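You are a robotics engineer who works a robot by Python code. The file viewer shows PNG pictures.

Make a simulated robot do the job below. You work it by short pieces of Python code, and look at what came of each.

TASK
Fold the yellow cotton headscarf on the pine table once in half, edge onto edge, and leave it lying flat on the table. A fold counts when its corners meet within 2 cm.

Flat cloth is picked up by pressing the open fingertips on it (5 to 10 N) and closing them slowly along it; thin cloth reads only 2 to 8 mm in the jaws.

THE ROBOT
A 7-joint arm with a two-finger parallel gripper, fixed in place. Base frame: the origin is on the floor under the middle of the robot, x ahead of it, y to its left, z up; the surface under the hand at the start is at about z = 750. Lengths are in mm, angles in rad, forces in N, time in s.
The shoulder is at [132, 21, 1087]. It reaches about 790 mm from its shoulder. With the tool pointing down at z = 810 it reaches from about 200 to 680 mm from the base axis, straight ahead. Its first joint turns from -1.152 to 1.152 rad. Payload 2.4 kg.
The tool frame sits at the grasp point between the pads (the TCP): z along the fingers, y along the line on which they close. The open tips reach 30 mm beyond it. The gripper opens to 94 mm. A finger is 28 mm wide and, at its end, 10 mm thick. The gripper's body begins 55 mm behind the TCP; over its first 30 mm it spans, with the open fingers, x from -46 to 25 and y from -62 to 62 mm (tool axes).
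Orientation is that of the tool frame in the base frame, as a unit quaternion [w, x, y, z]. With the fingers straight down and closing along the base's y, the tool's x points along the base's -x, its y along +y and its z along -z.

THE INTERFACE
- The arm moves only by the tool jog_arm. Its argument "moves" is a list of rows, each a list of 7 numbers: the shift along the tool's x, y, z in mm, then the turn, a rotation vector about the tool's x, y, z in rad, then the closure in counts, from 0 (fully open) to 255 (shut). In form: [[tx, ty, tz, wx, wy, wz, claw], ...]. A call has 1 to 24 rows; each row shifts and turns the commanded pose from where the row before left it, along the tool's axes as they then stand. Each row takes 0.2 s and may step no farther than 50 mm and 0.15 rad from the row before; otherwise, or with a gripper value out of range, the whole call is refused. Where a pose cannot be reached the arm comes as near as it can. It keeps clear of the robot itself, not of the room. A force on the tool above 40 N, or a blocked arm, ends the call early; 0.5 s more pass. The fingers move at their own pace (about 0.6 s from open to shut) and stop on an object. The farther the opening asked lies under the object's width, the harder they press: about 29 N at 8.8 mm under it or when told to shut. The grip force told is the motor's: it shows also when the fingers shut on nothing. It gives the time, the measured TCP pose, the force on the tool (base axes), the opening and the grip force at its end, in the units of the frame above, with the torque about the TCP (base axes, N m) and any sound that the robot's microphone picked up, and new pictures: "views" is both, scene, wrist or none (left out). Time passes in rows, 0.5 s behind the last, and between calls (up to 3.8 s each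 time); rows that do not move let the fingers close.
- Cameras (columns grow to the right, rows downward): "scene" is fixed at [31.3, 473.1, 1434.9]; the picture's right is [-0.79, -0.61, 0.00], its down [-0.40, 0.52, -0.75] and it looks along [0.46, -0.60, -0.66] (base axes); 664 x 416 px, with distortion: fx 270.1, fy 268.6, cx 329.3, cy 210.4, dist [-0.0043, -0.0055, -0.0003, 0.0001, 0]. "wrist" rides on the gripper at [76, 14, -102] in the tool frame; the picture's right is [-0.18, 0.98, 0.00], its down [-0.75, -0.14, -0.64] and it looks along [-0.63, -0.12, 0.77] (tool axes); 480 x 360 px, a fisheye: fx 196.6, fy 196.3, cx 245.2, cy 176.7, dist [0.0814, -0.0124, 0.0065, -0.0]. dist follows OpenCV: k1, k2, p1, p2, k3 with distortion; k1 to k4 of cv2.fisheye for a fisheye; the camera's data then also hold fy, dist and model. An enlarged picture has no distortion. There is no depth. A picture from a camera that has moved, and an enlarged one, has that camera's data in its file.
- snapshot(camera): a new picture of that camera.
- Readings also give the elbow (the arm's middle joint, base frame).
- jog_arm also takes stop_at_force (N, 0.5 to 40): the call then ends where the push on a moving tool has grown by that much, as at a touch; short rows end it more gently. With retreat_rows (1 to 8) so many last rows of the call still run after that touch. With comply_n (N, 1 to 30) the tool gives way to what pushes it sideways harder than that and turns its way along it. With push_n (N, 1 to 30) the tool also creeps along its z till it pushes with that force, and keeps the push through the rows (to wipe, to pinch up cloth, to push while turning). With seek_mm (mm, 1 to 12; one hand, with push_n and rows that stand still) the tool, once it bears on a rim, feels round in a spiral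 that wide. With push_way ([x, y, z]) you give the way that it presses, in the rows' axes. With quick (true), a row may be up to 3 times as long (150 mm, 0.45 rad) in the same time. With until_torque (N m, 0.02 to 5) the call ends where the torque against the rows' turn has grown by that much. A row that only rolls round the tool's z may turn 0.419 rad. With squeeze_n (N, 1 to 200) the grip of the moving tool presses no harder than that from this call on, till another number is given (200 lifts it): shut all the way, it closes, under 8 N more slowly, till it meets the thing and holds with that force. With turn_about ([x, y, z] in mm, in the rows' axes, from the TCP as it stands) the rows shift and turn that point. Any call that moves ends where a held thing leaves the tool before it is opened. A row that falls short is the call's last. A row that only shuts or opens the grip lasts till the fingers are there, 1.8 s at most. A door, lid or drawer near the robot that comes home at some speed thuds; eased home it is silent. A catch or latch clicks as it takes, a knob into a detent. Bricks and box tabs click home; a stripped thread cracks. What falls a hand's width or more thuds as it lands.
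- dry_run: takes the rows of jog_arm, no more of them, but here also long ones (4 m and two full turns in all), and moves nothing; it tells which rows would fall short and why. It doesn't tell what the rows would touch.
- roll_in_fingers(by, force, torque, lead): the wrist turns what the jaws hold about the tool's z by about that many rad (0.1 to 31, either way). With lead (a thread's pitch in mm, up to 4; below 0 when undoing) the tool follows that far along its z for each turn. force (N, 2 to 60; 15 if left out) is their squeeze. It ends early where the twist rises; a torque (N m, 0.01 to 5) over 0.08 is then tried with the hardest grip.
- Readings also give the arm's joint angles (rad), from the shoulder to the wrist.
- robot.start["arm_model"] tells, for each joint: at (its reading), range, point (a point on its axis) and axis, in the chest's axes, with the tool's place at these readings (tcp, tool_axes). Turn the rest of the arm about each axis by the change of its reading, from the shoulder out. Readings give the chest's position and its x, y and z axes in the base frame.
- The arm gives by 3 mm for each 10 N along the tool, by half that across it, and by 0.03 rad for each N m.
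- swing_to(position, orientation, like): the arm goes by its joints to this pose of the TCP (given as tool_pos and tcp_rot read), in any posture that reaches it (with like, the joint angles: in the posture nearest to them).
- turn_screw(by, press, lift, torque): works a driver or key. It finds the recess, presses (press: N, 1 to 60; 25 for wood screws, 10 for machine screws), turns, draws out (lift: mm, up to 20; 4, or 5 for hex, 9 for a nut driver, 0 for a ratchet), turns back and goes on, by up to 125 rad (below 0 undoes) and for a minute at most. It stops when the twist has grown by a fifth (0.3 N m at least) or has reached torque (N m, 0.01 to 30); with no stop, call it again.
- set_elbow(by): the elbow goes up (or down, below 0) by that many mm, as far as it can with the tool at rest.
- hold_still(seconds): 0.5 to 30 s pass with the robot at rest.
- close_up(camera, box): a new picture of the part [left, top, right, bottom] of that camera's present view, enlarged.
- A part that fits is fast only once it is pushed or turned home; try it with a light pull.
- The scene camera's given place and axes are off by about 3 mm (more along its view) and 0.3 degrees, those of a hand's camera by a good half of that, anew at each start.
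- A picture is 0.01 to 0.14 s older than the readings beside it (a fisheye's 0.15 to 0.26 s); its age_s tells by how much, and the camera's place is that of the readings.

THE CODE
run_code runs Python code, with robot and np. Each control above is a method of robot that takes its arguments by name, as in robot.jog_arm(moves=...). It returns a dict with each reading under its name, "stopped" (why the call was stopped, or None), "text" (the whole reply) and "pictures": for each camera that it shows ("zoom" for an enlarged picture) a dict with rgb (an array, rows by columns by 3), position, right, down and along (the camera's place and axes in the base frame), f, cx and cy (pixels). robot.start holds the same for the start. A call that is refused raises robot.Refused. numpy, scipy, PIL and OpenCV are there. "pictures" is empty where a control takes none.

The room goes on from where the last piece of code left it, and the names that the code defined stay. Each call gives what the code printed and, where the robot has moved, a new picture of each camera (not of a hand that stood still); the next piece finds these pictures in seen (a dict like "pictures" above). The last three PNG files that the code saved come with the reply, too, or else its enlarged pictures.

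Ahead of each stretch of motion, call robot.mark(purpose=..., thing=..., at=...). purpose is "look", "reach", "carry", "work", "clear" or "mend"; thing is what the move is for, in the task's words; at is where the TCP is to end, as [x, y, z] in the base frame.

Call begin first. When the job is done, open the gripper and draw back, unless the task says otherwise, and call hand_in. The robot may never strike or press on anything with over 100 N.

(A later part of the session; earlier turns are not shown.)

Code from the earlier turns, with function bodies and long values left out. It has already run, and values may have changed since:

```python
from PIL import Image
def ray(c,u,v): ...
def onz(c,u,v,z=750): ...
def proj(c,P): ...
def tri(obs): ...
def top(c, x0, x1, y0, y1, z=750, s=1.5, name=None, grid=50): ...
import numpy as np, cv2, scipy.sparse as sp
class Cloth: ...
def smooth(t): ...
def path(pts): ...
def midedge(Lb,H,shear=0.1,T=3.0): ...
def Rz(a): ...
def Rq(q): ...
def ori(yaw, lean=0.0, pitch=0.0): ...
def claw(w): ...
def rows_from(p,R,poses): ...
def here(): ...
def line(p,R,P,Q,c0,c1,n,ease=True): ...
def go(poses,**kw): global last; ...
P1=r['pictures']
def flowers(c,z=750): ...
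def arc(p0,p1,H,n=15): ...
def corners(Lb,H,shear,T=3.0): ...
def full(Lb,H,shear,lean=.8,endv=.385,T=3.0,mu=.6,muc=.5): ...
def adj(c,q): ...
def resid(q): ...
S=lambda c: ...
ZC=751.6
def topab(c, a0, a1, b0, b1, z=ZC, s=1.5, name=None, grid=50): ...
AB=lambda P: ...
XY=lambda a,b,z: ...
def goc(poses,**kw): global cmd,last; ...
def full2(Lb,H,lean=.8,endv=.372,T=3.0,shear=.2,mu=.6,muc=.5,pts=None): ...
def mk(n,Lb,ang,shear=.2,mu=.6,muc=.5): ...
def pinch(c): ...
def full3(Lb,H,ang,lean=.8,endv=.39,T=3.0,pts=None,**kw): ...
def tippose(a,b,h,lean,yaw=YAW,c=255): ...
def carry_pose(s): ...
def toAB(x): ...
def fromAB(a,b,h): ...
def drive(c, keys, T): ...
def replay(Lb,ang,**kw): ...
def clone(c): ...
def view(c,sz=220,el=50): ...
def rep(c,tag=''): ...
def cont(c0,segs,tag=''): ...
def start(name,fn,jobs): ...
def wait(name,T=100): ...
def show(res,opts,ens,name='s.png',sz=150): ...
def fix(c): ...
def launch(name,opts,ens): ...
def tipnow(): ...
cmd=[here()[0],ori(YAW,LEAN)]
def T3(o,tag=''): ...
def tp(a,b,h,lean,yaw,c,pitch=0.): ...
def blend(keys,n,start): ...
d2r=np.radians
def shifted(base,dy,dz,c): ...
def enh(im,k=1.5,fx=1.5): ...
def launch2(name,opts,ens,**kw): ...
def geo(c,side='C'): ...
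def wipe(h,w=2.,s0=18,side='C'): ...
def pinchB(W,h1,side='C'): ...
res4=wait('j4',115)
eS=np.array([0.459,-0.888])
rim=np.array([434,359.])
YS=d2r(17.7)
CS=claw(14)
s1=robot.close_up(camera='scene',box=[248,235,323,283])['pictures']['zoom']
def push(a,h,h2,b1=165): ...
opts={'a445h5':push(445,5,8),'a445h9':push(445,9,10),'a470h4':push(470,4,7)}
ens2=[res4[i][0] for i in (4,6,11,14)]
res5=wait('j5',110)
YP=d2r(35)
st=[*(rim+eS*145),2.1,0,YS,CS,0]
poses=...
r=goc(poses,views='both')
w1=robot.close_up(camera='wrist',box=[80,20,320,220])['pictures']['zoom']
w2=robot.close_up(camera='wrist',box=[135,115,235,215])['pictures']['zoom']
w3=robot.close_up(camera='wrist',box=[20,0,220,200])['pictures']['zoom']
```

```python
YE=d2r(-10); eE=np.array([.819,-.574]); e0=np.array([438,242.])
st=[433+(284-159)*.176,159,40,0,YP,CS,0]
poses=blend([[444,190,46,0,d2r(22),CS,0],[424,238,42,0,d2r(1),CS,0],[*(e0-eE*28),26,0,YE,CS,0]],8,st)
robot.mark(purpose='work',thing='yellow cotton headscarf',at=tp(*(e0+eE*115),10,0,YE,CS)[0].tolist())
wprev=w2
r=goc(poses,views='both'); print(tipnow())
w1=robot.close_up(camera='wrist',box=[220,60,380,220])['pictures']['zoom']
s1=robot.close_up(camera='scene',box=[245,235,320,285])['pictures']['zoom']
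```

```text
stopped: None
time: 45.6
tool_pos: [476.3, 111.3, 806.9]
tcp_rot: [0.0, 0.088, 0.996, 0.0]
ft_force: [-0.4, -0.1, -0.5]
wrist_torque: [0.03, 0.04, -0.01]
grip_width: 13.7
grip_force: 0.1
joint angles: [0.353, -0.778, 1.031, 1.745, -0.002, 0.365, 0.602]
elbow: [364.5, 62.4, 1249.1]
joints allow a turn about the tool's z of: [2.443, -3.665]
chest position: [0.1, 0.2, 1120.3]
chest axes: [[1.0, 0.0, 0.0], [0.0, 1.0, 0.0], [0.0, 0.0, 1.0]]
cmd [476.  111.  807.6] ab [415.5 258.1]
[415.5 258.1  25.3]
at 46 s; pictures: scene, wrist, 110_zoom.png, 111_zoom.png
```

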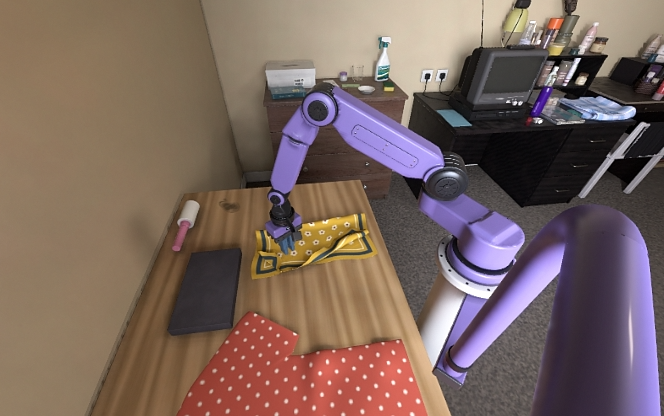

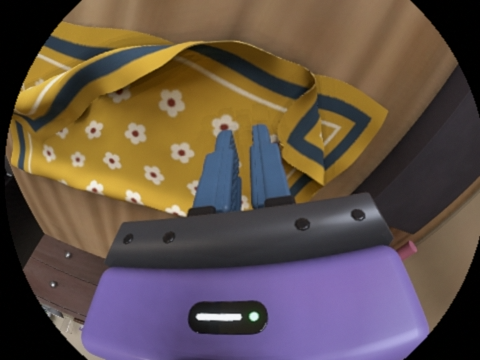

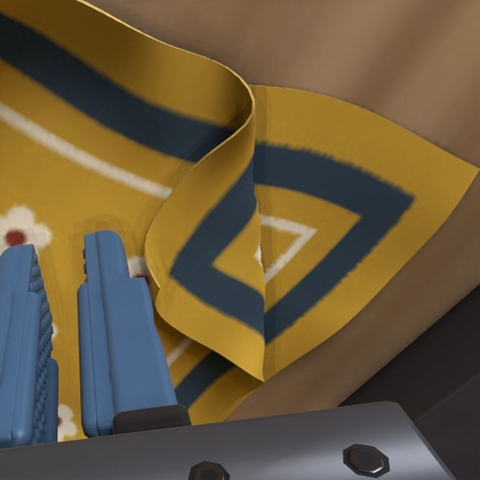

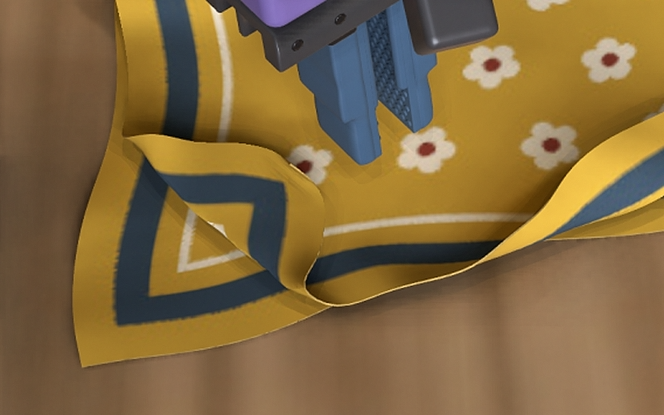

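```python
T3([(S(s1),285,182),(w1,169,275),(wprev,254/1.8,354/1.8)],'blue')
T3([(S(s1),254,205),(w1,211,263),(wprev,363/1.8,403/1.8)],'blue in')
T3([(S(s1),123,136),(w1,264,383),(wprev,349/1.8,740/1.8)],'mouth')
T3([(S(s1),82,367),(w1,479,169)],'B')
T3([(S(s1),428,149),(w1,16,237)],'fl4')
# edge of the ear: intersect rays of one view with the edge curve of another
def curve_match(c1,pts1,c2,pts2):
    pts2=np.array(pts2,float); t=np.linspace(0,len(pts2)-1,400); q=np.c_[np.interp(t,np.arange(len(pts2)),pts2[:,0]),np.interp(t,np.arange(len(pts2)),pts2[:,1])]
    for p_ in pts1:
        hs=np.arange(-5,40,.25); Pp=np.array([onz(c1,*p_,z=ZC+h) for h in hs]); uv=proj(c2,Pp)
        d=np.linalg.norm(uv[:,None]-q[None],axis=2).min(1); k=d.argmin(); print(p_,AB(Pp[k]),hs[k],round(d[k],1))
edge_prev=np.array([(195,372),(200,300),(215,255),(260,215),(340,185),(420,173),(500,178),(570,183),(600,165),(610,120),(598,60),(568,0)])/1.8
curve_match(w1,[(147,255),(152,222),(170,192),(200,160),(235,132),(253,105)],wprev,edge_prev)
```

```text
blue [451.4 247.7] 9.4 [2.9 0.9 2.6]
blue in [462.8 238.3] 9.2 [3.  0.7 3.4]
mouth [512.3 273.1] 15.8 [2.2 1.  3.2]
B [525.  176.1] 1.3 [1.2 1.2]
fl4 [397.  260.9] 0.1 [1.4 1.4]
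(147, 255) [435.3 238.2] 24.75 0.1
(152, 222) [430.7 227.9] 26.0 0.2
(170, 192) [428.  216.3] 33.5 0.1
(200, 160) [436.2 208.7] 18.5 0.2
(235, 132) [447.9 200.2] 0.75 0.0
(253, 105) [439.8 191. ] 21.0 0.3
at 46 s; pictures: none, as the robot has not moved
```

```python
eE=np.array([.84,-.543]); e0=np.array([438,239.])
poses=[tp(*(e0+eE*s),h,0,YE,CS) for s,h in [(-29,16),(-28,8),(-23,3.6),(-13,3),(-1,3),(12,3),(25,3),(38,3),(51,3),(64,3),(77,3),(90,3),(101,3.5),(110,8),(114,20),(112,36),(104,50)]]
print(AB(poses[-4][0]))
robot.mark(purpose='work',thing='yellow cotton headscarf',at=poses[-1][0].tolist())
r=goc(poses,views='both'); print(tipnow())
w1=robot.close_up(camera='wrist',box=[130,30,330,210])['pictures']['zoom']
zs9=robot.close_up(camera='scene',box=[240,200,385,290])['pictures']['zoom']
```

```text
[530.4 179.3]
stopped: None
time: 49.4
tool_pos: [500.7, 243.3, 832.7]
tcp_rot: [0.0, 0.088, 0.996, 0.0]
ft_force: [-0.3, 0.4, 0.2]
wrist_torque: [0.01, -0.01, 0.0]
grip_width: 13.7
grip_force: 0.0
joint angles: [0.094, -0.703, 1.079, 1.44, 0.0, 0.623, 0.784]
elbow: [353.9, 143.1, 1233.3]
joints allow a turn about the tool's z of: [2.269, -3.84]
chest position: [0.1, 0.2, 1120.3]
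chest axes: [[1.0, 0.0, 0.0], [0.0, 1.0, 0.0], [0.0, 0.0, 1.0]]
cmd [500.6 242.4 831.6] ab [526.1 182. ]
[526.1 182.   51.1]
at 49 s; pictures: scene, wrist, 114_zoom.png, 115_zoom.png
```

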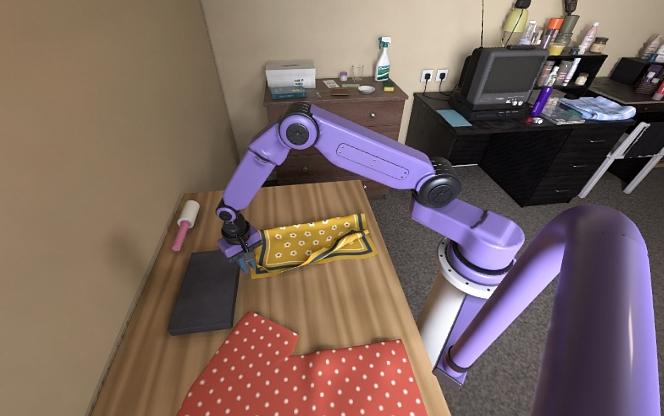

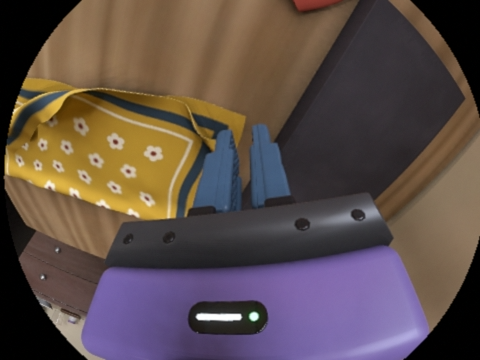

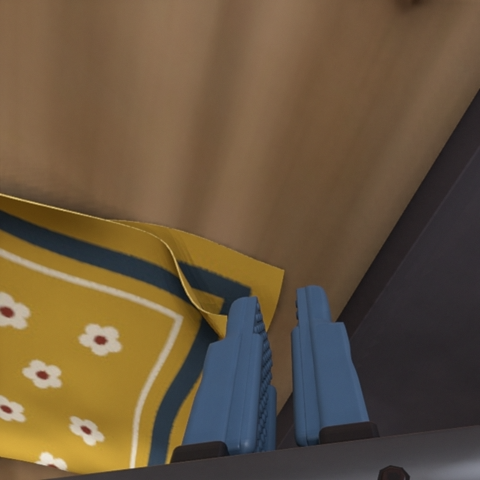

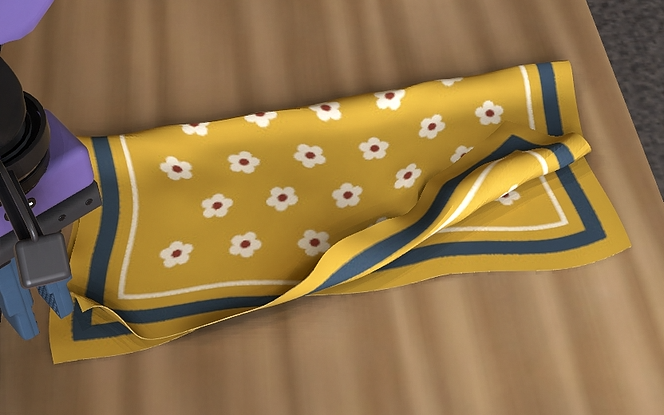

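```python
w2=robot.close_up(camera='wrist',box=[175,95,250,170])['pictures']['zoom']
s1=robot.close_up(camera='scene',box=[245,252,295,283])['pictures']['zoom']
Image.fromarray(enh(w2['rgb'],1.1,1.8)).save('a.png')
Image.fromarray(enh(s1['rgb'],1.1,1.5)).save('b.png')
topab(S(zs9),70,570,130,480,s=1.8,name='c.png');
```

```text
at 49 s; pictures: a.png, b.png, c.png
```

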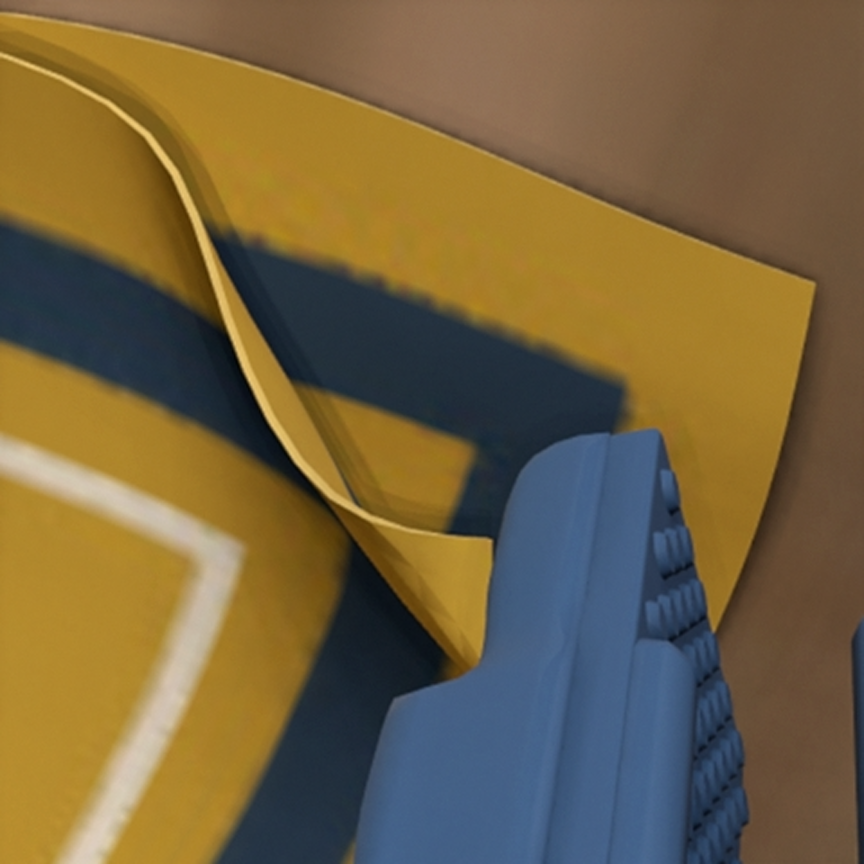

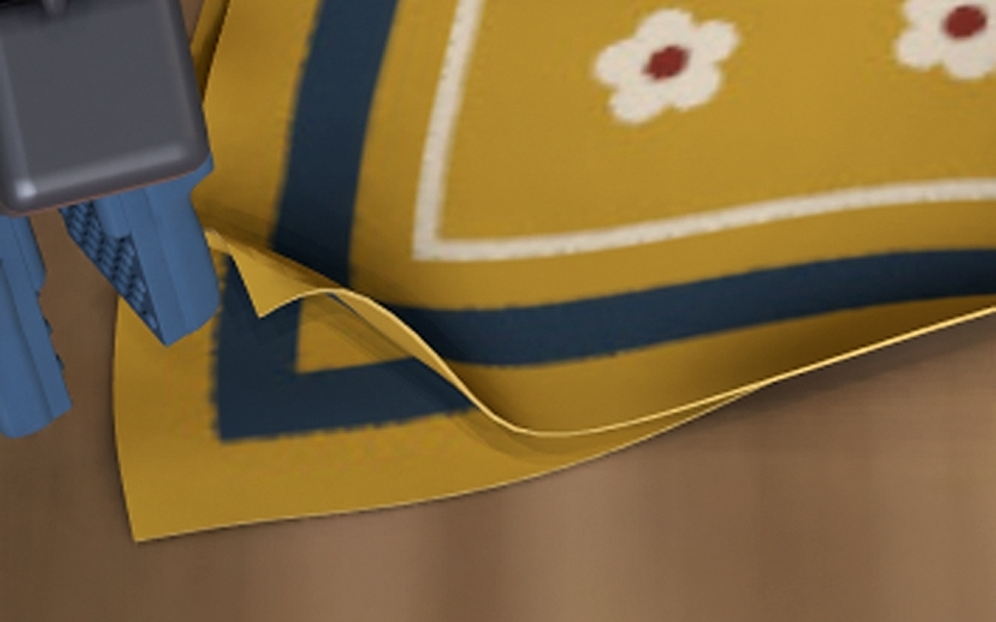

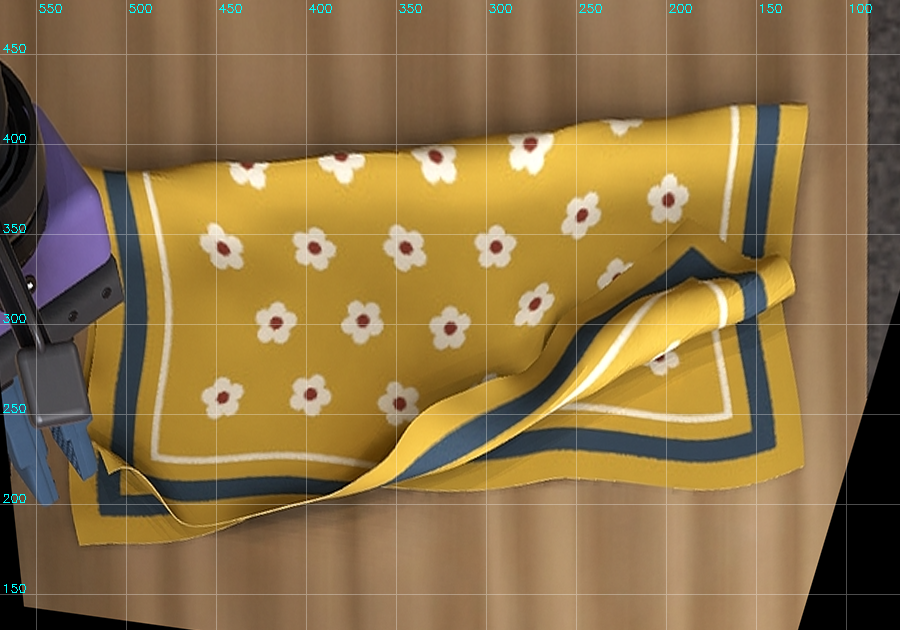

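```python
def stroke(p0,p1,h,w=14,rel=True,yawoff=0):
    def f(c):
        t=c.at([(0,0)])[0][:2]; a=np.array(p0,float)+(t-[184,356] if rel else 0); b=np.array(p1,float)+[-4,-16]
        e=(b-a);D=np.linalg.norm(e);e/=D;phi=np.arctan2(e[0],-e[1])+yawoff
        k=lambda s,hh:[*(a+e*s),hh,0,phi,0,w]
        return [([k(0,30),k(0,h)],.3),([k(0,h),k(D*.35,h)],.8),([k(D*.35,h),k(D*.7,h)],.8),([k(D*.7,h),k(D,h),k(D+15,30)],1.),(None,.4)]
    return f
opts={'tip':stroke((182,350),(115,200),4),'tipw40':stroke((184,356),(110,190),4,40),'edge':stroke((225,335),(135,195),4),'diag':stroke((262,310),(110,210),4),'wide':stroke((205,335),(150,195),4,50,yawoff=np.pi/2)}
ens2=[res5[i][0] for i in (0,3)]
launch2('j6',opts,ens2,muf=.7); res6=wait('j6',115)
if res6: show(res6,opts,ens2,sz=130)
```

```text
tip D-A [ 5.6 41.7] C-B [-4.9  1.7] mid [323.8 235.3  11.7] A [120.6 206.1] hmax 24
tip D-A [ -5.2 -25.4] C-B [ -6.  -11.5] mid [321.2 169.5   0. ] A [120.1 204.1] hmax 17
tipw40 D-A [12.5 70.5] C-B [-5.1  0.9] mid [326.7 231.6  14.4] A [120.1 203.5] hmax 24
tipw40 D-A [ -4.1 -26.2] C-B [ -4.8 -10.4] mid [322.5 169.7   0. ] A [120.1 204.1] hmax 18
edge D-A [ 1.8 53.1] C-B [-8.6  1.1] mid [319.3 235.7   9. ] A [120.1 204.1] hmax 21
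edge D-A [ -5.4 -25.3] C-B [ -6.3 -11.6] mid [321.2 169.3  -0. ] A [120.1 204.1] hmax 17
diag D-A [-9.5 -5.7] C-B [-12.1  57.1] mid [307.5 245.6  11.2] A [120.9 204.8] hmax 19
diag D-A [ 6.5 39. ] C-B [-10.5 -13.1] mid [320.2 216.2  23.1] A [120.1 204.1] hmax 29
wide D-A [-9.  -9.6] C-B [-3.1  1.8] mid [315.7 166.1   0. ] A [120.2 204. ] hmax 16
wide D-A [ -3.2 -30.9] C-B [ -4.  -11.3] mid [323.3 166.7   0. ] A [120.1 204.1] hmax 18
at 49 s; pictures: s.png
```

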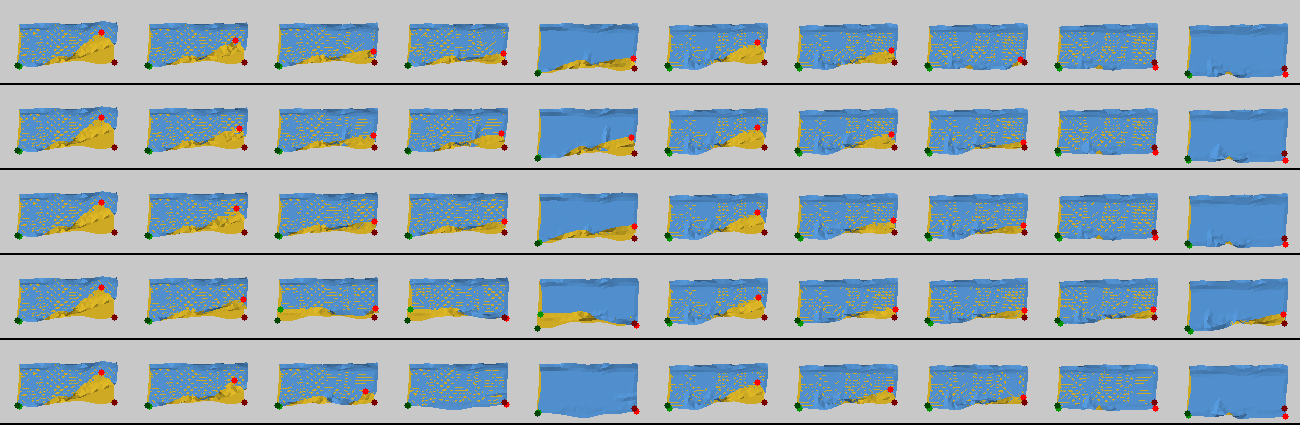

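```python
YD=d2r(-21); CD_=claw(44)
st=[*(e0+eE*104),50,0,YE,CS,0]
poses=blend([[460,225,68,0,d2r(-12),claw(28),0],[350,290,72,0,d2r(-16),CD_,0],[250,338,58,0,d2r(-20),CD_,0],[209,346,32,0,YD,CD_,0]],11,st)
poses+=[poses[-1]]
print(robot.dry_run(moves=rows_from(*cmd,poses+[tp(209,346,3,0,YD,CD_),tp(140,190,3,0,YD,CD_),tp(135,180,60,0,YD,CD_)]))['text'])
robot.mark(purpose='reach',thing='yellow cotton headscarf',at=tp(209,346,3,0,YD,CD_)[0].tolist())
r=goc(poses,views='both'); print(tipnow())
w1=robot.close_up(camera='wrist',box=[140,20,340,210])['pictures']['zoom']
zs10=robot.close_up(camera='scene',box=[240,200,385,290])['pictures']['zoom']
```

```text
would fall short: row 15 (row 15: joint 1, 4 at its end (1 is at the shoulder); short by 19.0 mm and 0.0 rad; another posture of the arm reaches the last pose)
stopped: None
time: 52.5
tool_pos: [390.6, -97.2, 814.2]
tcp_rot: [0.0, 0.184, 0.983, -0.002]
ft_force: [-0.1, 1.3, 0.0]
wrist_torque: [-0.02, 0.0, -0.03]
grip_width: 43.7
grip_force: 0.0
joint angles: [0.778, -0.77, 0.913, 2.145, -0.021, 0.086, 0.382]
elbow: [342.4, -96.3, 1278.3]
joints allow a turn about the tool's z of: [5.76, -3.316]
chest position: [0.1, 0.2, 1120.3]
chest axes: [[1.0, 0.0, 0.0], [0.0, 1.0, 0.0], [0.0, 0.0, 1.0]]
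cmd [392.4 -96.9 813.6] ab [207.5 344.9]
[207.4 345.   32.6]
at 53 s; pictures: scene, wrist, 121_zoom.png, 122_zoom.png
```

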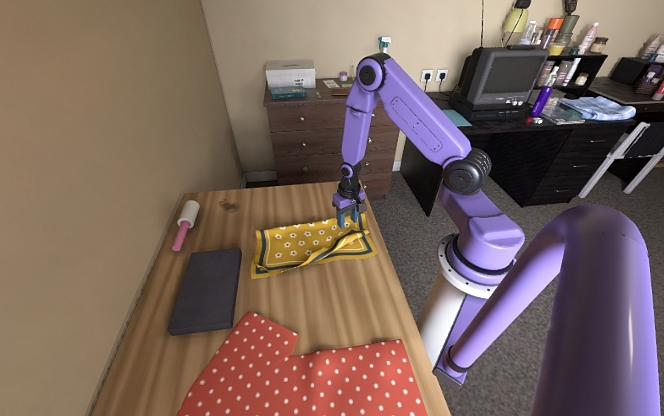

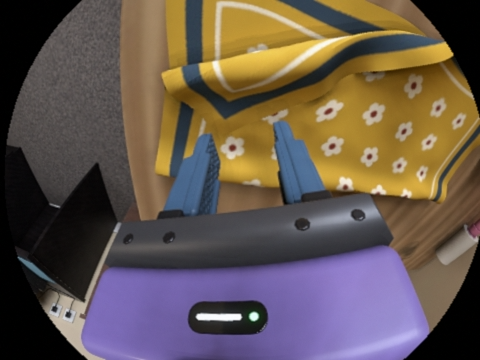

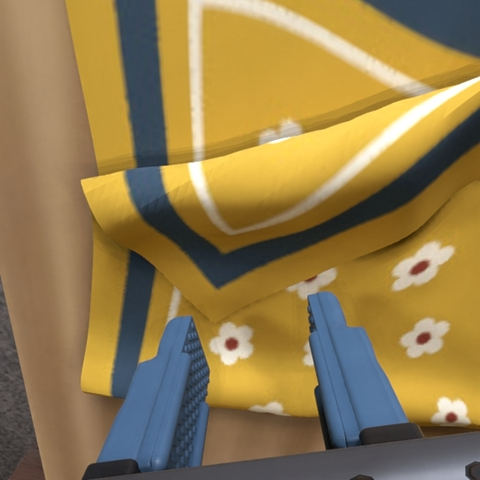

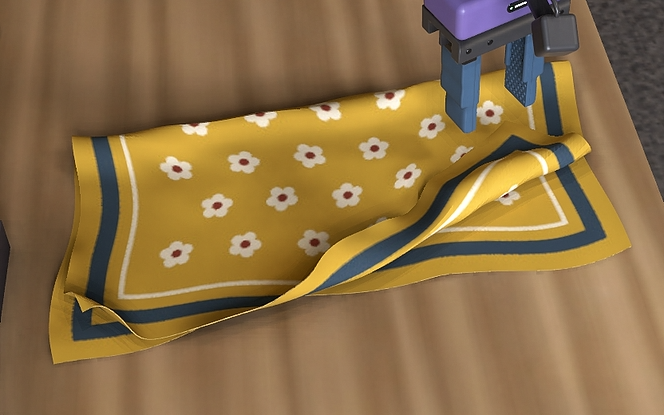

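```python
s2=robot.close_up(camera='scene',box=[335,212,385,255])['pictures']['zoom']
T3([(S(zs10),513,135),(w1,219,288)],'blue')
T3([(S(zs10),591,150),(w1,81,181)],'mouth')
T3([(S(zs10),488,112),(w1,232,343)],'fl12')
for nm,uv,h in [('tip',(219,321),3),('white',(232,232),15),('edge',(300,278),3),('edge',(400,245),3)]: print(nm,AB(onz(w1,*uv,z=ZC+h)))
eD=np.array([-.375,-.927]); d0=np.array([212,343.])
strokeD=[tp(*(d0+eD*s),h,0,YD,CD_) for s,h in [(-3,20),(-2,10),(0,4),(5,2.6),(14,2.3),(25,2.3),(37,2.3),(49,2.3),(61,2.3),(73,2.3),(85,2.3),(97,2.5),(109,2.8),(121,3.2),(133,3.6),(145,4),(156,6)]]
strokeD+=[tp(153,190,14,0,YD,CD_),tp(160,186,30,0,YD,CD_),tp(178,186,48,0,YD,CD_),tp(200,188,60,0,YD,CD_)]
print(robot.dry_run(moves=rows_from(*cmd,strokeD))['text'], AB(strokeD[16][0]))
```

```text
blue [186.9 342. ] 1.2 [1.8 1.8]
mouth [131.2 309.8] 8.8 [0.3 0.3]
fl12 [199.9 372.3] -1.6 [0.7 0.7]
tip [191.3 359. ]
white [189.8 312.9]
edge [224.  328.8]
edge [261.7 304.9]
every row is in reach [153.5 198.4]
at 53 s; pictures: scene, wrist, 124_zoom.png
```

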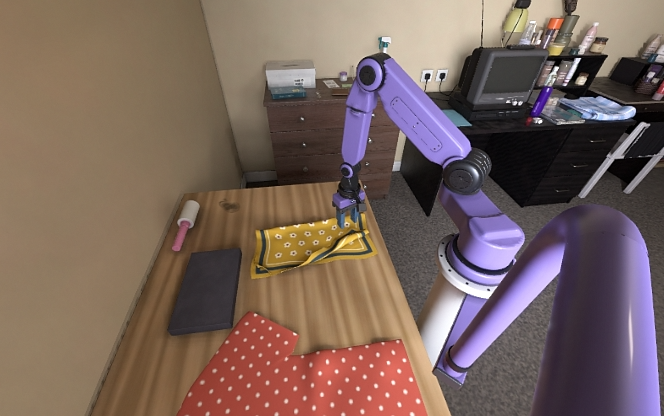

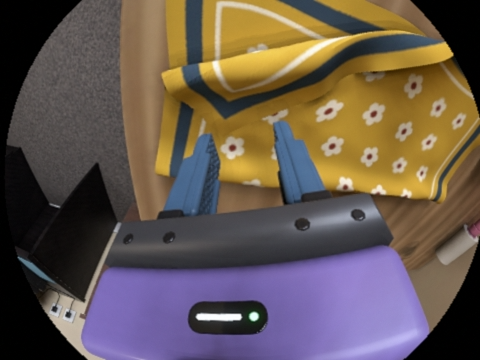

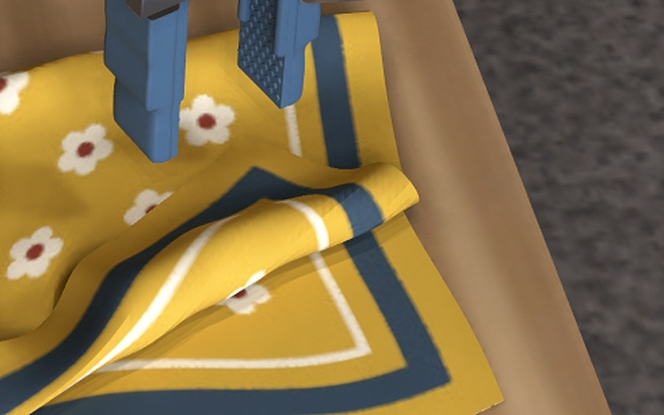

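```python
robot.mark(purpose='work',thing='yellow cotton headscarf',at=strokeD[16][0].tolist())
r=goc(strokeD[:9]+[tp(*(d0+eD*70),2.3,0,YD,CD_)],views='both'); print(tipnow())
w1=robot.close_up(camera='wrist',box=[140,20,340,210])['pictures']['zoom']
zs10=robot.close_up(camera='scene',box=[240,200,385,290])['pictures']['zoom']
```

```text
stopped: None
time: 55.0
tool_pos: [327.1, -64.6, 785.0]
tcp_rot: [0.0, 0.184, 0.983, -0.002]
ft_force: [0.2, -0.2, -0.2]
wrist_torque: [0.01, -0.05, -0.01]
grip_width: 43.7
grip_force: 0.1
joint angles: [0.819, -0.96, 1.011, 2.311, 0.012, -0.18, 0.501]
elbow: [350.2, -60.3, 1253.2]
joints allow a turn about the tool's z of: [2.618, -3.665]
chest position: [0.1, 0.2, 1120.3]
chest axes: [[1.0, 0.0, 0.0], [0.0, 1.0, 0.0], [0.0, 0.0, 1.0]]
cmd [328.  -65.3 783.9] ab [185.6 277. ]
[185.5 277.    3.4]
at 55 s; pictures: scene, wrist, 128_zoom.png, 129_zoom.png
```

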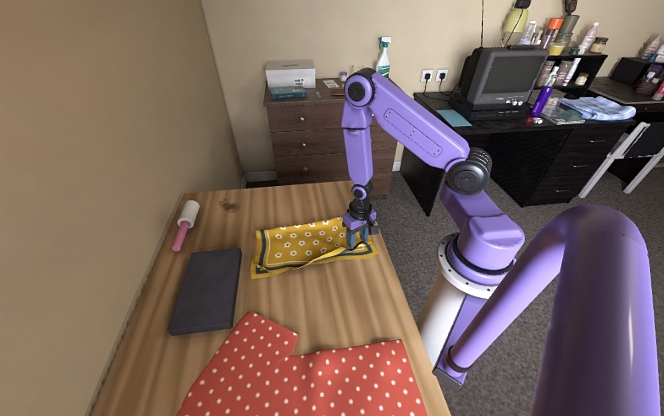

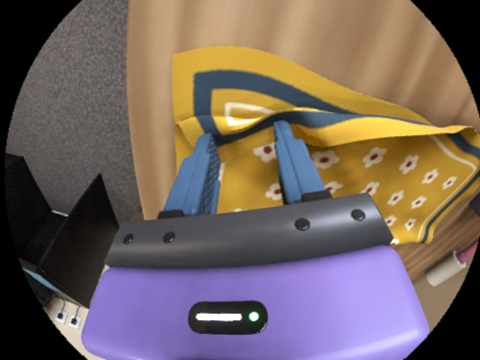

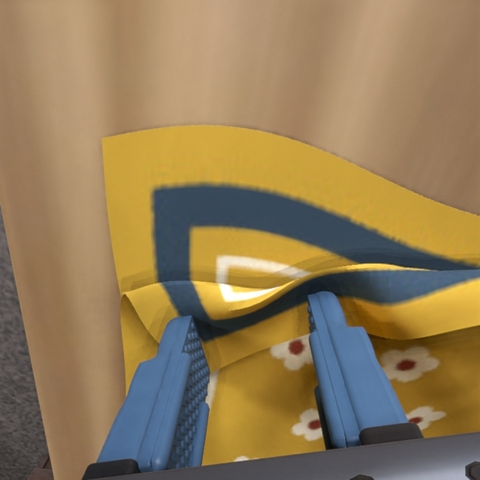

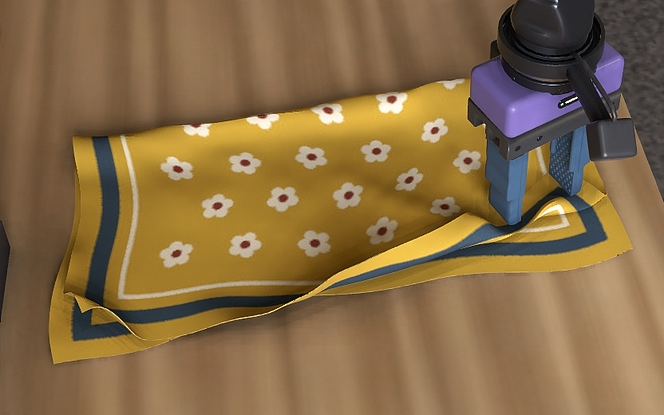

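```python
poses=[tp(*(d0+eD*s),h,0,YD,CD_) for s,h in [(76,1.9),(85,1.6),(96,1.6),(107,1.6),(118,1.9),(129,2.3),(140,2.8),(150,3.5),(158,6)]]
poses+=[tp(152,189,14,0,YD,CD_),tp(160,186,30,0,YD,CD_),tp(178,188,48,0,YD,CD_),tp(200,192,60,0,YD,CD_)]
print(robot.dry_run(moves=rows_from(*cmd,poses))['text'])
r=goc(poses,views='both'); print(tipnow())
zs10=robot.close_up(camera='scene',box=[240,200,385,290])['pictures']['zoom']
w1=robot.close_up(camera='wrist',box=[100,40,480,230])['pictures']['zoom']
```

```text
every row is in reach
stopped: None
time: 58.1
tool_pos: [276.8, 6.1, 843.2]
tcp_rot: [-0.001, 0.184, 0.983, -0.003]
ft_force: [0.9, -0.8, -0.2]
wrist_torque: [0.03, -0.01, 0.01]
grip_width: 43.7
grip_force: 0.1
joint angles: [0.867, -1.386, 0.768, 2.48, 0.01, -0.103, 0.878]
elbow: [279.5, 5.2, 1311.1]
joints allow a turn about the tool's z of: [4.887, -6.283]
chest position: [0.1, 0.2, 1120.3]
chest axes: [[1.0, 0.0, 0.0], [0.0, 1.0, 0.0], [0.0, 0.0, 1.0]]
cmd [277.2   5.7 841.6] ab [200.  191.4]
[199.9 191.5  61.6]
at 58 s; pictures: scene, wrist, 133_zoom.png, 134_zoom.png
```

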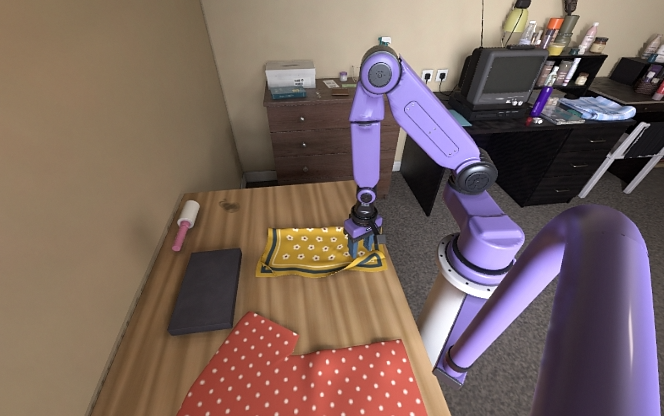

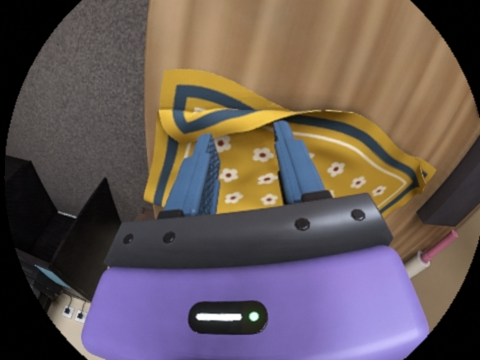

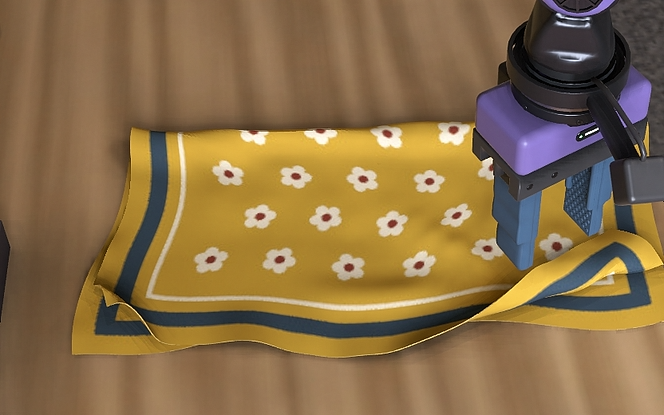

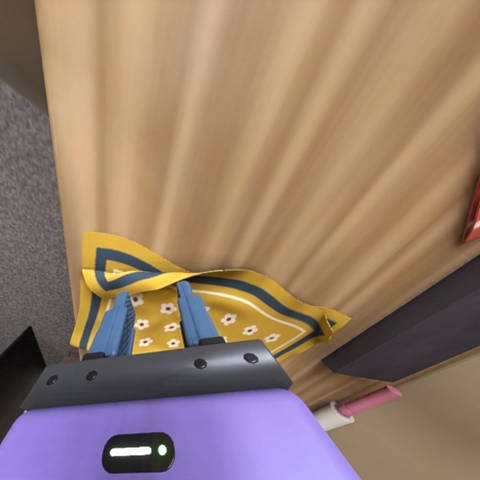

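```python
zs11=robot.close_up(camera='scene',box=[250,210,400,295])['pictures']['zoom']
topab(S(zs11),60,560,110,440,s=1.8,name='a.png');
s2=robot.close_up(camera='scene',box=[335,238,395,283])['pictures']['zoom']
w2=robot.close_up(camera='wrist',box=[135,50,305,200])['pictures']['zoom']
Image.fromarray(enh(s2['rgb'],1,1.4)).save('b.png')
Image.fromarray(enh(w2['rgb'],1,1.6)).save('c.png')
```

```text
at 58 s; pictures: a.png, b.png, c.png
```

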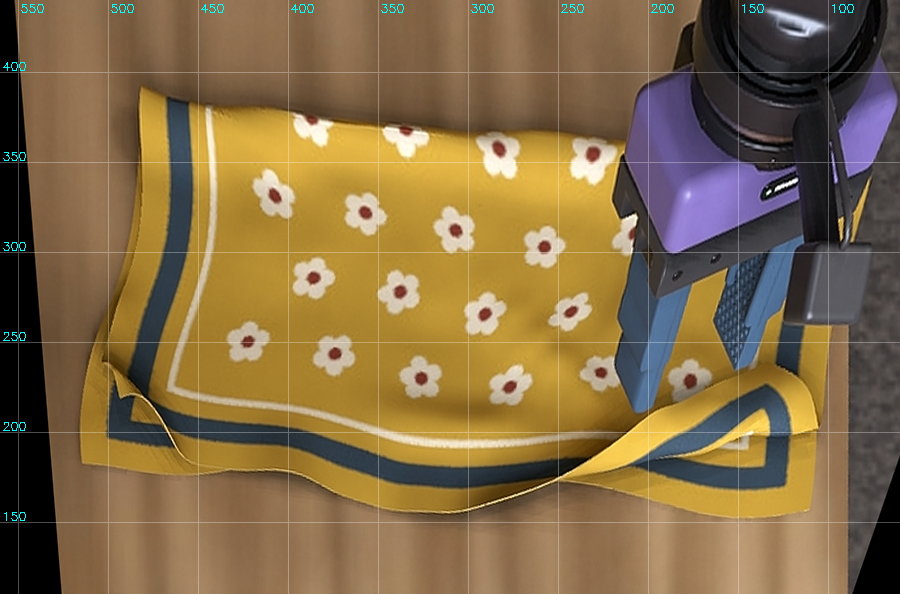

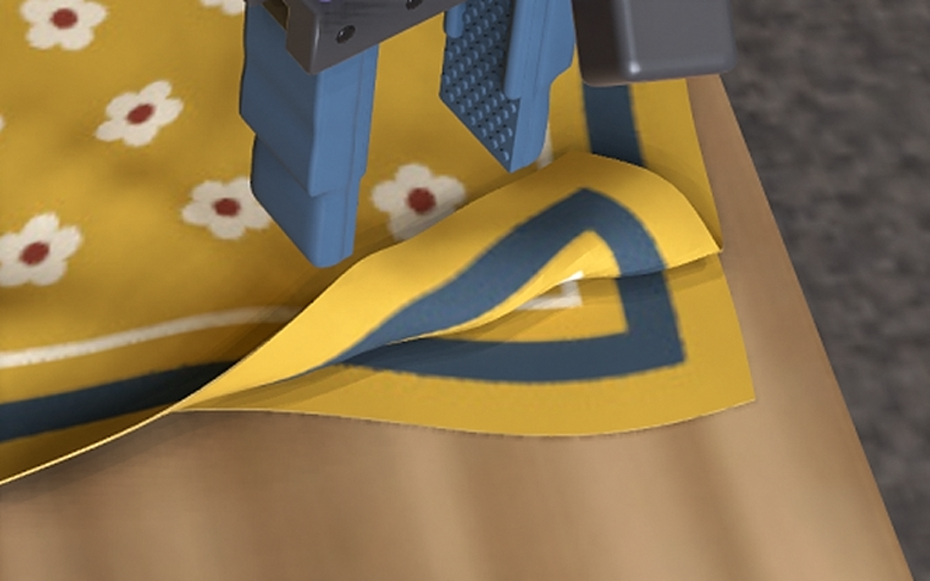

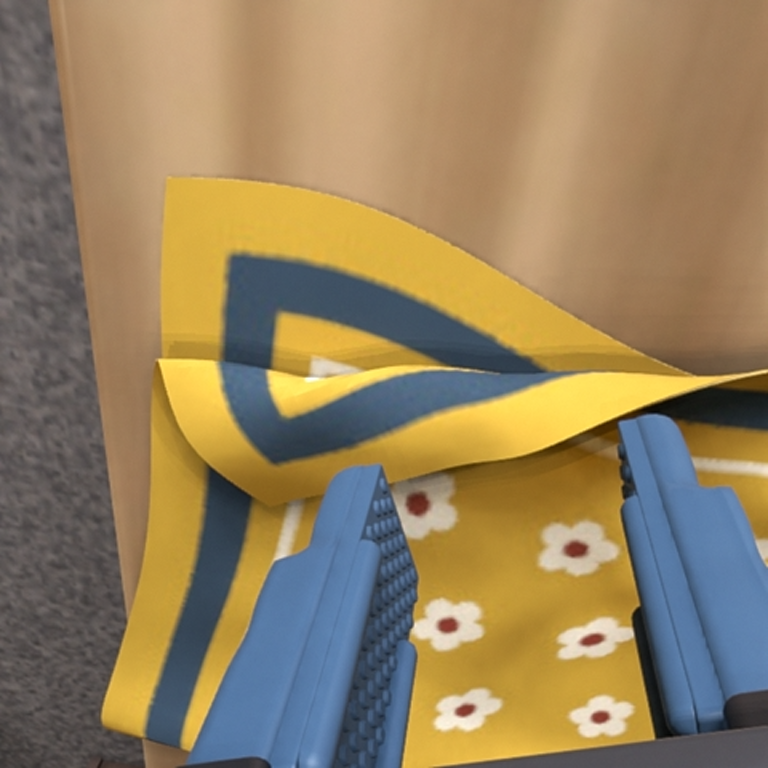

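```python
st=[200,192,60,0,YD,CD_,0]
poses=blend([[193,228,54,0,YD,CD_,0],[184,268,34,0,YD,CD_,0],[180,283,12,0,YD,CD_,0],[180,284,0.5,0,YD,CD_,0]],8,st)
robot.mark(purpose='mend',thing='yellow cotton headscarf',at=tp(197,326,0,0,YD,CD_)[0].tolist())
r=goc(poses); print(tipnow())
before=robot.close_up(camera='scene',box=[250,210,400,295])['pictures']['zoom']
dv=np.array([17,42.])
def dragpose(t): return tp(*(np.array([180,284.])+dv*t),0.5,0,YD+d2r(7.5)*t,CD_)
r=goc([dragpose(0),dragpose(0),dragpose(.08),dragpose(.2),dragpose(.3)],push_n=3,views='both'); print(tipnow())
after=robot.close_up(camera='scene',box=[250,210,400,295])['pictures']['zoom']
Image.fromarray(np.vstack([topab(S(before),60,560,130,410,s=1.8),topab(S(after),60,560,130,410,s=1.8)])).save('a.png')
```

```text
stopped: None
time: 60.0
tool_pos: [325.7, -72.1, 783.1]
tcp_rot: [0.0, 0.184, 0.983, -0.002]
ft_force: [1.0, -0.8, 0.9]
wrist_torque: [0.0, 0.02, 0.01]
grip_width: 43.7
grip_force: 0.0
joint angles: [0.922, -1.063, 1.016, 2.271, 0.01, -0.143, 0.499]
elbow: [339.5, -70.0, 1247.2]
joints allow a turn about the tool's z of: [2.618, -3.665]
chest position: [0.1, 0.2, 1120.3]
chest axes: [[1.0, 0.0, 0.0], [0.0, 1.0, 0.0], [0.0, 0.0, 1.0]]
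cmd [328.1 -73.5 782.1] ab [179.3 281.3]
[179.2 281.4   1.5]
stopped: None
time: 61.4
tool_pos: [338.3, -77.4, 781.1]
tcp_rot: [-0.002, 0.163, 0.987, 0.001]
ft_force: [-1.2, 0.8, 2.5]
wrist_torque: [0.0, 0.02, 0.01]
grip_width: 43.7
grip_force: 0.0
joint angles: [0.922, -1.035, 1.021, 2.225, -0.009, -0.099, 0.449]
elbow: [341.3, -75.5, 1248.5]
joints allow a turn about the tool's z of: [2.618, -3.84]
chest position: [0.1, 0.2, 1120.3]
chest axes: [[1.0, 0.0, 0.0], [0.0, 1.0, 0.0], [0.0, 0.0, 1.0]]
cmd [340.6 -78.8 782.1] ab [184.5 293.9]
[184.5 293.8  -0.5]
at 61 s; pictures: scene, wrist, a.png
```

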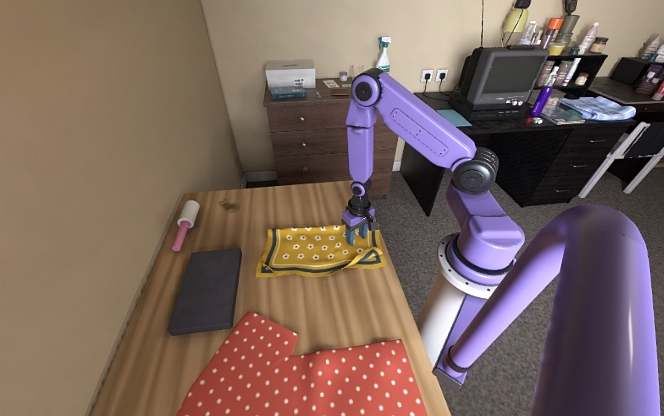

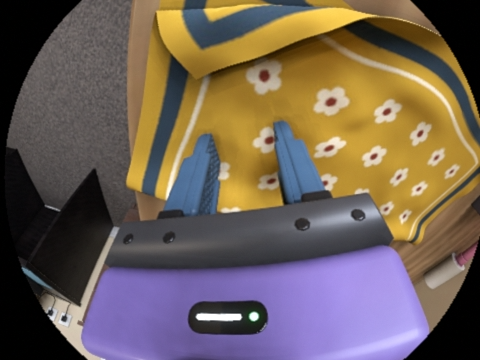

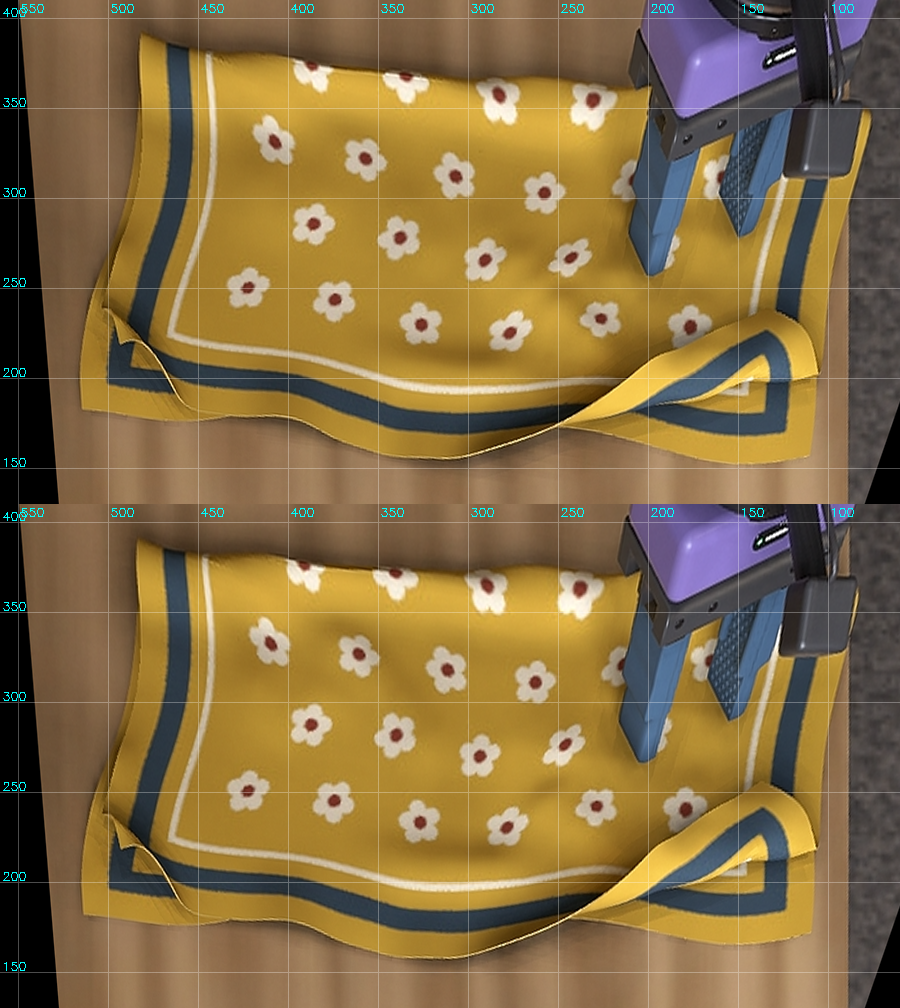

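```python
pv=np.array([450,230.]); r0=np.array([180,284.])+dv*.3-pv; Y0=YD+d2r(7.5)*.3
def arcpose(t,h=0.5):
    a=-d2r(8.2)*t; M=np.array([[np.cos(a),-np.sin(a)],[np.sin(a),np.cos(a)]]); q=pv+M@r0+[3*t,0]
    return tp(*q,h,0,Y0-a,CD_)
r=goc([arcpose(t) for t in (.1,.26,.45,.64,.82,.94,1)],push_n=3); print(tipnow())
cmd=[here()[0]-[0,0,0.8],cmd[1]]
q=AB(arcpose(1)[0]); YD2=Y0+d2r(8.2)
poses=[tp(*q,6,0,YD2,CD_),tp(q[0]-5,q[1]-4,18,0,YD2,CD_),tp(q[0]-16,q[1]-12,28,0,YD2-d2r(1),claw(32)),tp(q[0]-27,q[1]-18,30,0,YD2-d2r(2),claw(20)),tp(q[0]-32,q[1]-20,28,0,YD2-d2r(3),claw(8))]
robot.mark(purpose='reach',thing='yellow cotton headscarf',at=poses[-1][0].tolist())
r=goc(poses,views='both'); print(tipnow())
after=robot.close_up(camera='scene',box=[250,205,400,290])['pictures']['zoom']
topab(S(after),60,560,130,440,s=1.8,name='a.png');
s2=robot.close_up(camera='scene',box=[335,228,395,273])['pictures']['zoom']
w2=robot.close_up(camera='wrist',box=[150,0,340,170])['pictures']['zoom']
Image.fromarray(s2['rgb']).save('b.png'); Image.fromarray(w2['rgb']).save('c.png')
```

```text
stopped: None
time: 63.3
tool_pos: [376.4, -93.6, 781.5]
tcp_rot: [-0.003, 0.094, 0.996, -0.001]
ft_force: [-0.6, -0.7, 4.3]
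wrist_torque: [0.0, -0.02, 0.02]
grip_width: 43.7
grip_force: 0.0
joint angles: [0.927, -0.977, 1.028, 2.084, -0.002, 0.035, 0.239]
elbow: [341.0, -92.7, 1245.4]
joints allow a turn about the tool's z of: [5.585, -6.109]
chest position: [-0.0, 0.2, 1120.3]
chest axes: [[1.0, 0.0, 0.0001], [0.0, 1.0, 0.0], [-0.0001, 0.0, 1.0]]
cmd [377.6 -94.3 782.1] ab [200.  332.3]
[199.8 332.2  -0.1]
stopped: None
time: 64.7
tool_pos: [340.9, -101.2, 809.5]
tcp_rot: [-0.001, 0.121, 0.993, 0.0]
ft_force: [-0.3, 0.0, -0.5]
wrist_torque: [-0.02, 0.02, 0.03]
grip_width: 8.6
grip_force: 0.0
joint angles: [0.901, -0.913, 0.913, 2.288, 0.0, -0.058, 0.253]
elbow: [330.4, -101.5, 1278.2]
joints allow a turn about the tool's z of: [2.967, -6.109]
chest position: [0.1, 0.2, 1120.3]
chest axes: [[1.0, 0.0, 0.0], [0.0, 1.0, 0.0], [0.0, 0.0, 1.0]]
cmd [ 340.8 -102.8  809.6] ab [169.5 312.6]
[169.5 312.6  27.9]
at 65 s; pictures: scene, wrist, a.png, b.png, c.png
```

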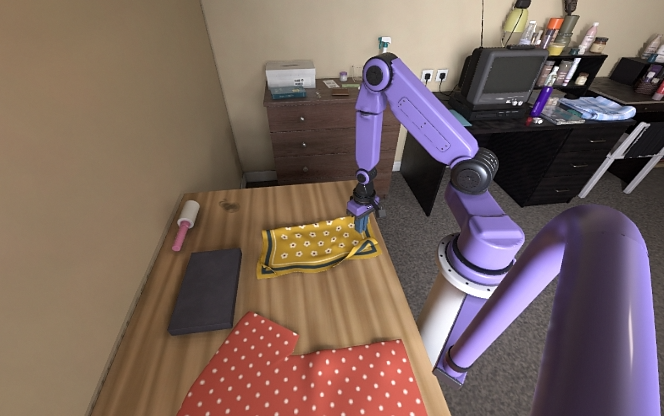

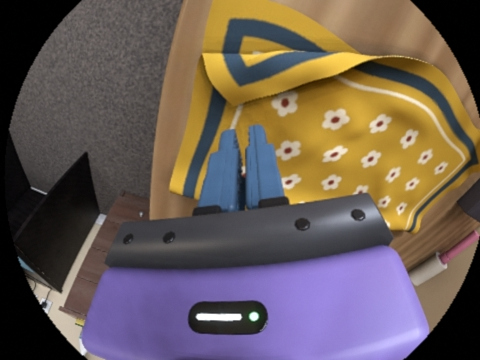

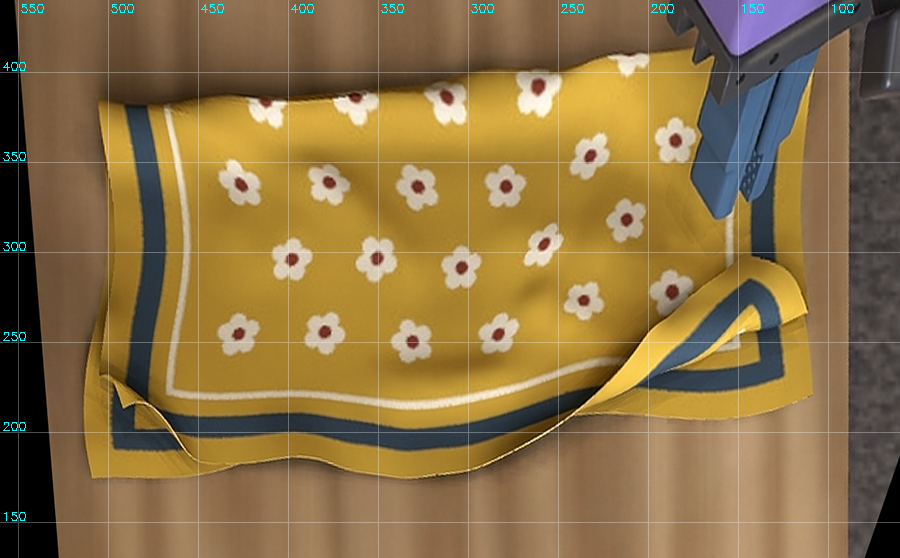

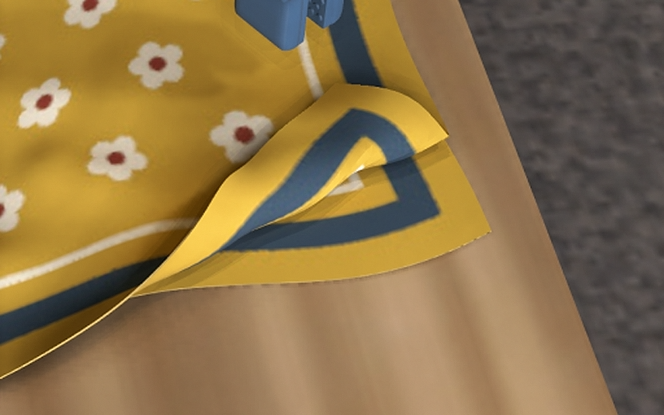

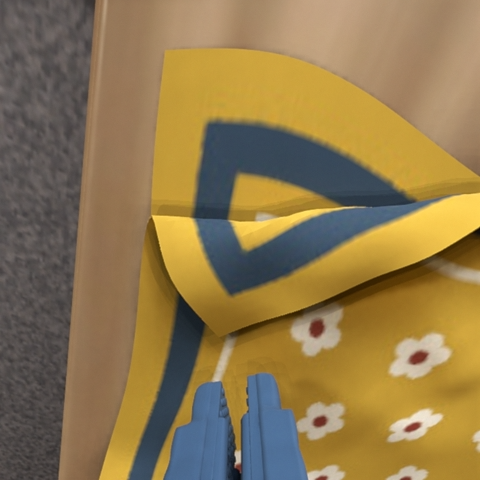

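```python
T3([(S(s2),336,85),(w2,221,335)],'tip')
T3([(S(s2),354,108),(w2,231,296)],'blue')
T3([(S(s2),365,137),(w2,241,252)],'blue in')
T3([(S(s2),449,136),(w2,150,215)],'mouth')
T3([(S(s2),492,232),(w2,165,49)],'A')
T3([(S(s2),243,134),(w2,317,328)],'fl0')
T3([(S(s2),116,158),(w2,420,357)],'fl2')
T3([(S(s2),157,63),(w2,321,422)],'fl8')
curve_match(w2,[(260,322),(310,305),(360,285),(410,263),(460,238)],S(s2),[(336,85),(310,105),(270,137),(225,180),(195,222),(160,265),(133,294)])
```

```text
tip [151.  290.6] 9.5 [1.9 1.9]
blue [149.2 273.7] 14.7 [2.2 2.2]
blue in [148.1 259.6] 13.8 [1.7 1.7]
mouth [114.8 261.9] 5.9 [1.4 1.4]
A [109.4 221.6] -1.7 [1.5 1.5]
fl0 [188.9 275.3] 4.8 [1.4 1.4]
fl2 [237.3 270. ] 5.4 [1.5 1.5]
fl8 [213.3 315.6] 4.7 [1.5 1.5]
(260, 322) [167.8 285. ] -4.0 0.1
(310, 305) [185.2 270.8] -3.75 0.1
(360, 285) [201.4 256.6] -5.0 1.3
(410, 263) [215.8 242.5] -5.0 6.5
(460, 238) [228.5 228.6] -5.0 6.5
at 65 s; pictures: none, as the robot has not moved
```

```python
YD3=YD2-d2r(3); C8=claw(8)
eD=np.array([-.5,-.866]); d0=np.array([156,287.])
poses=[tp(*(d0+eD*s),h,0,YD3,C8) for s,h in [(-27,18),(-25,9),(-20,3.8),(-11,2.9),(0,2.8),(12,2.8),(24,2.8),(36,2.8),(48,2.8),(60,2.8),(71,2.8),(81,2.8),(89,2.8),(94,4)]]
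poses+=[tp(110,204,14,0,YD3,C8),tp(122,204,32,0,YD3,C8),tp(148,208,50,0,YD3,C8),tp(178,214,60,0,YD3,C8),tp(200,218,64,0,YD3,C8)]
print(robot.dry_run(moves=rows_from(*cmd,poses))['text'])
```

```text
every row is in reach
at 65 s; pictures: scene, wrist
```

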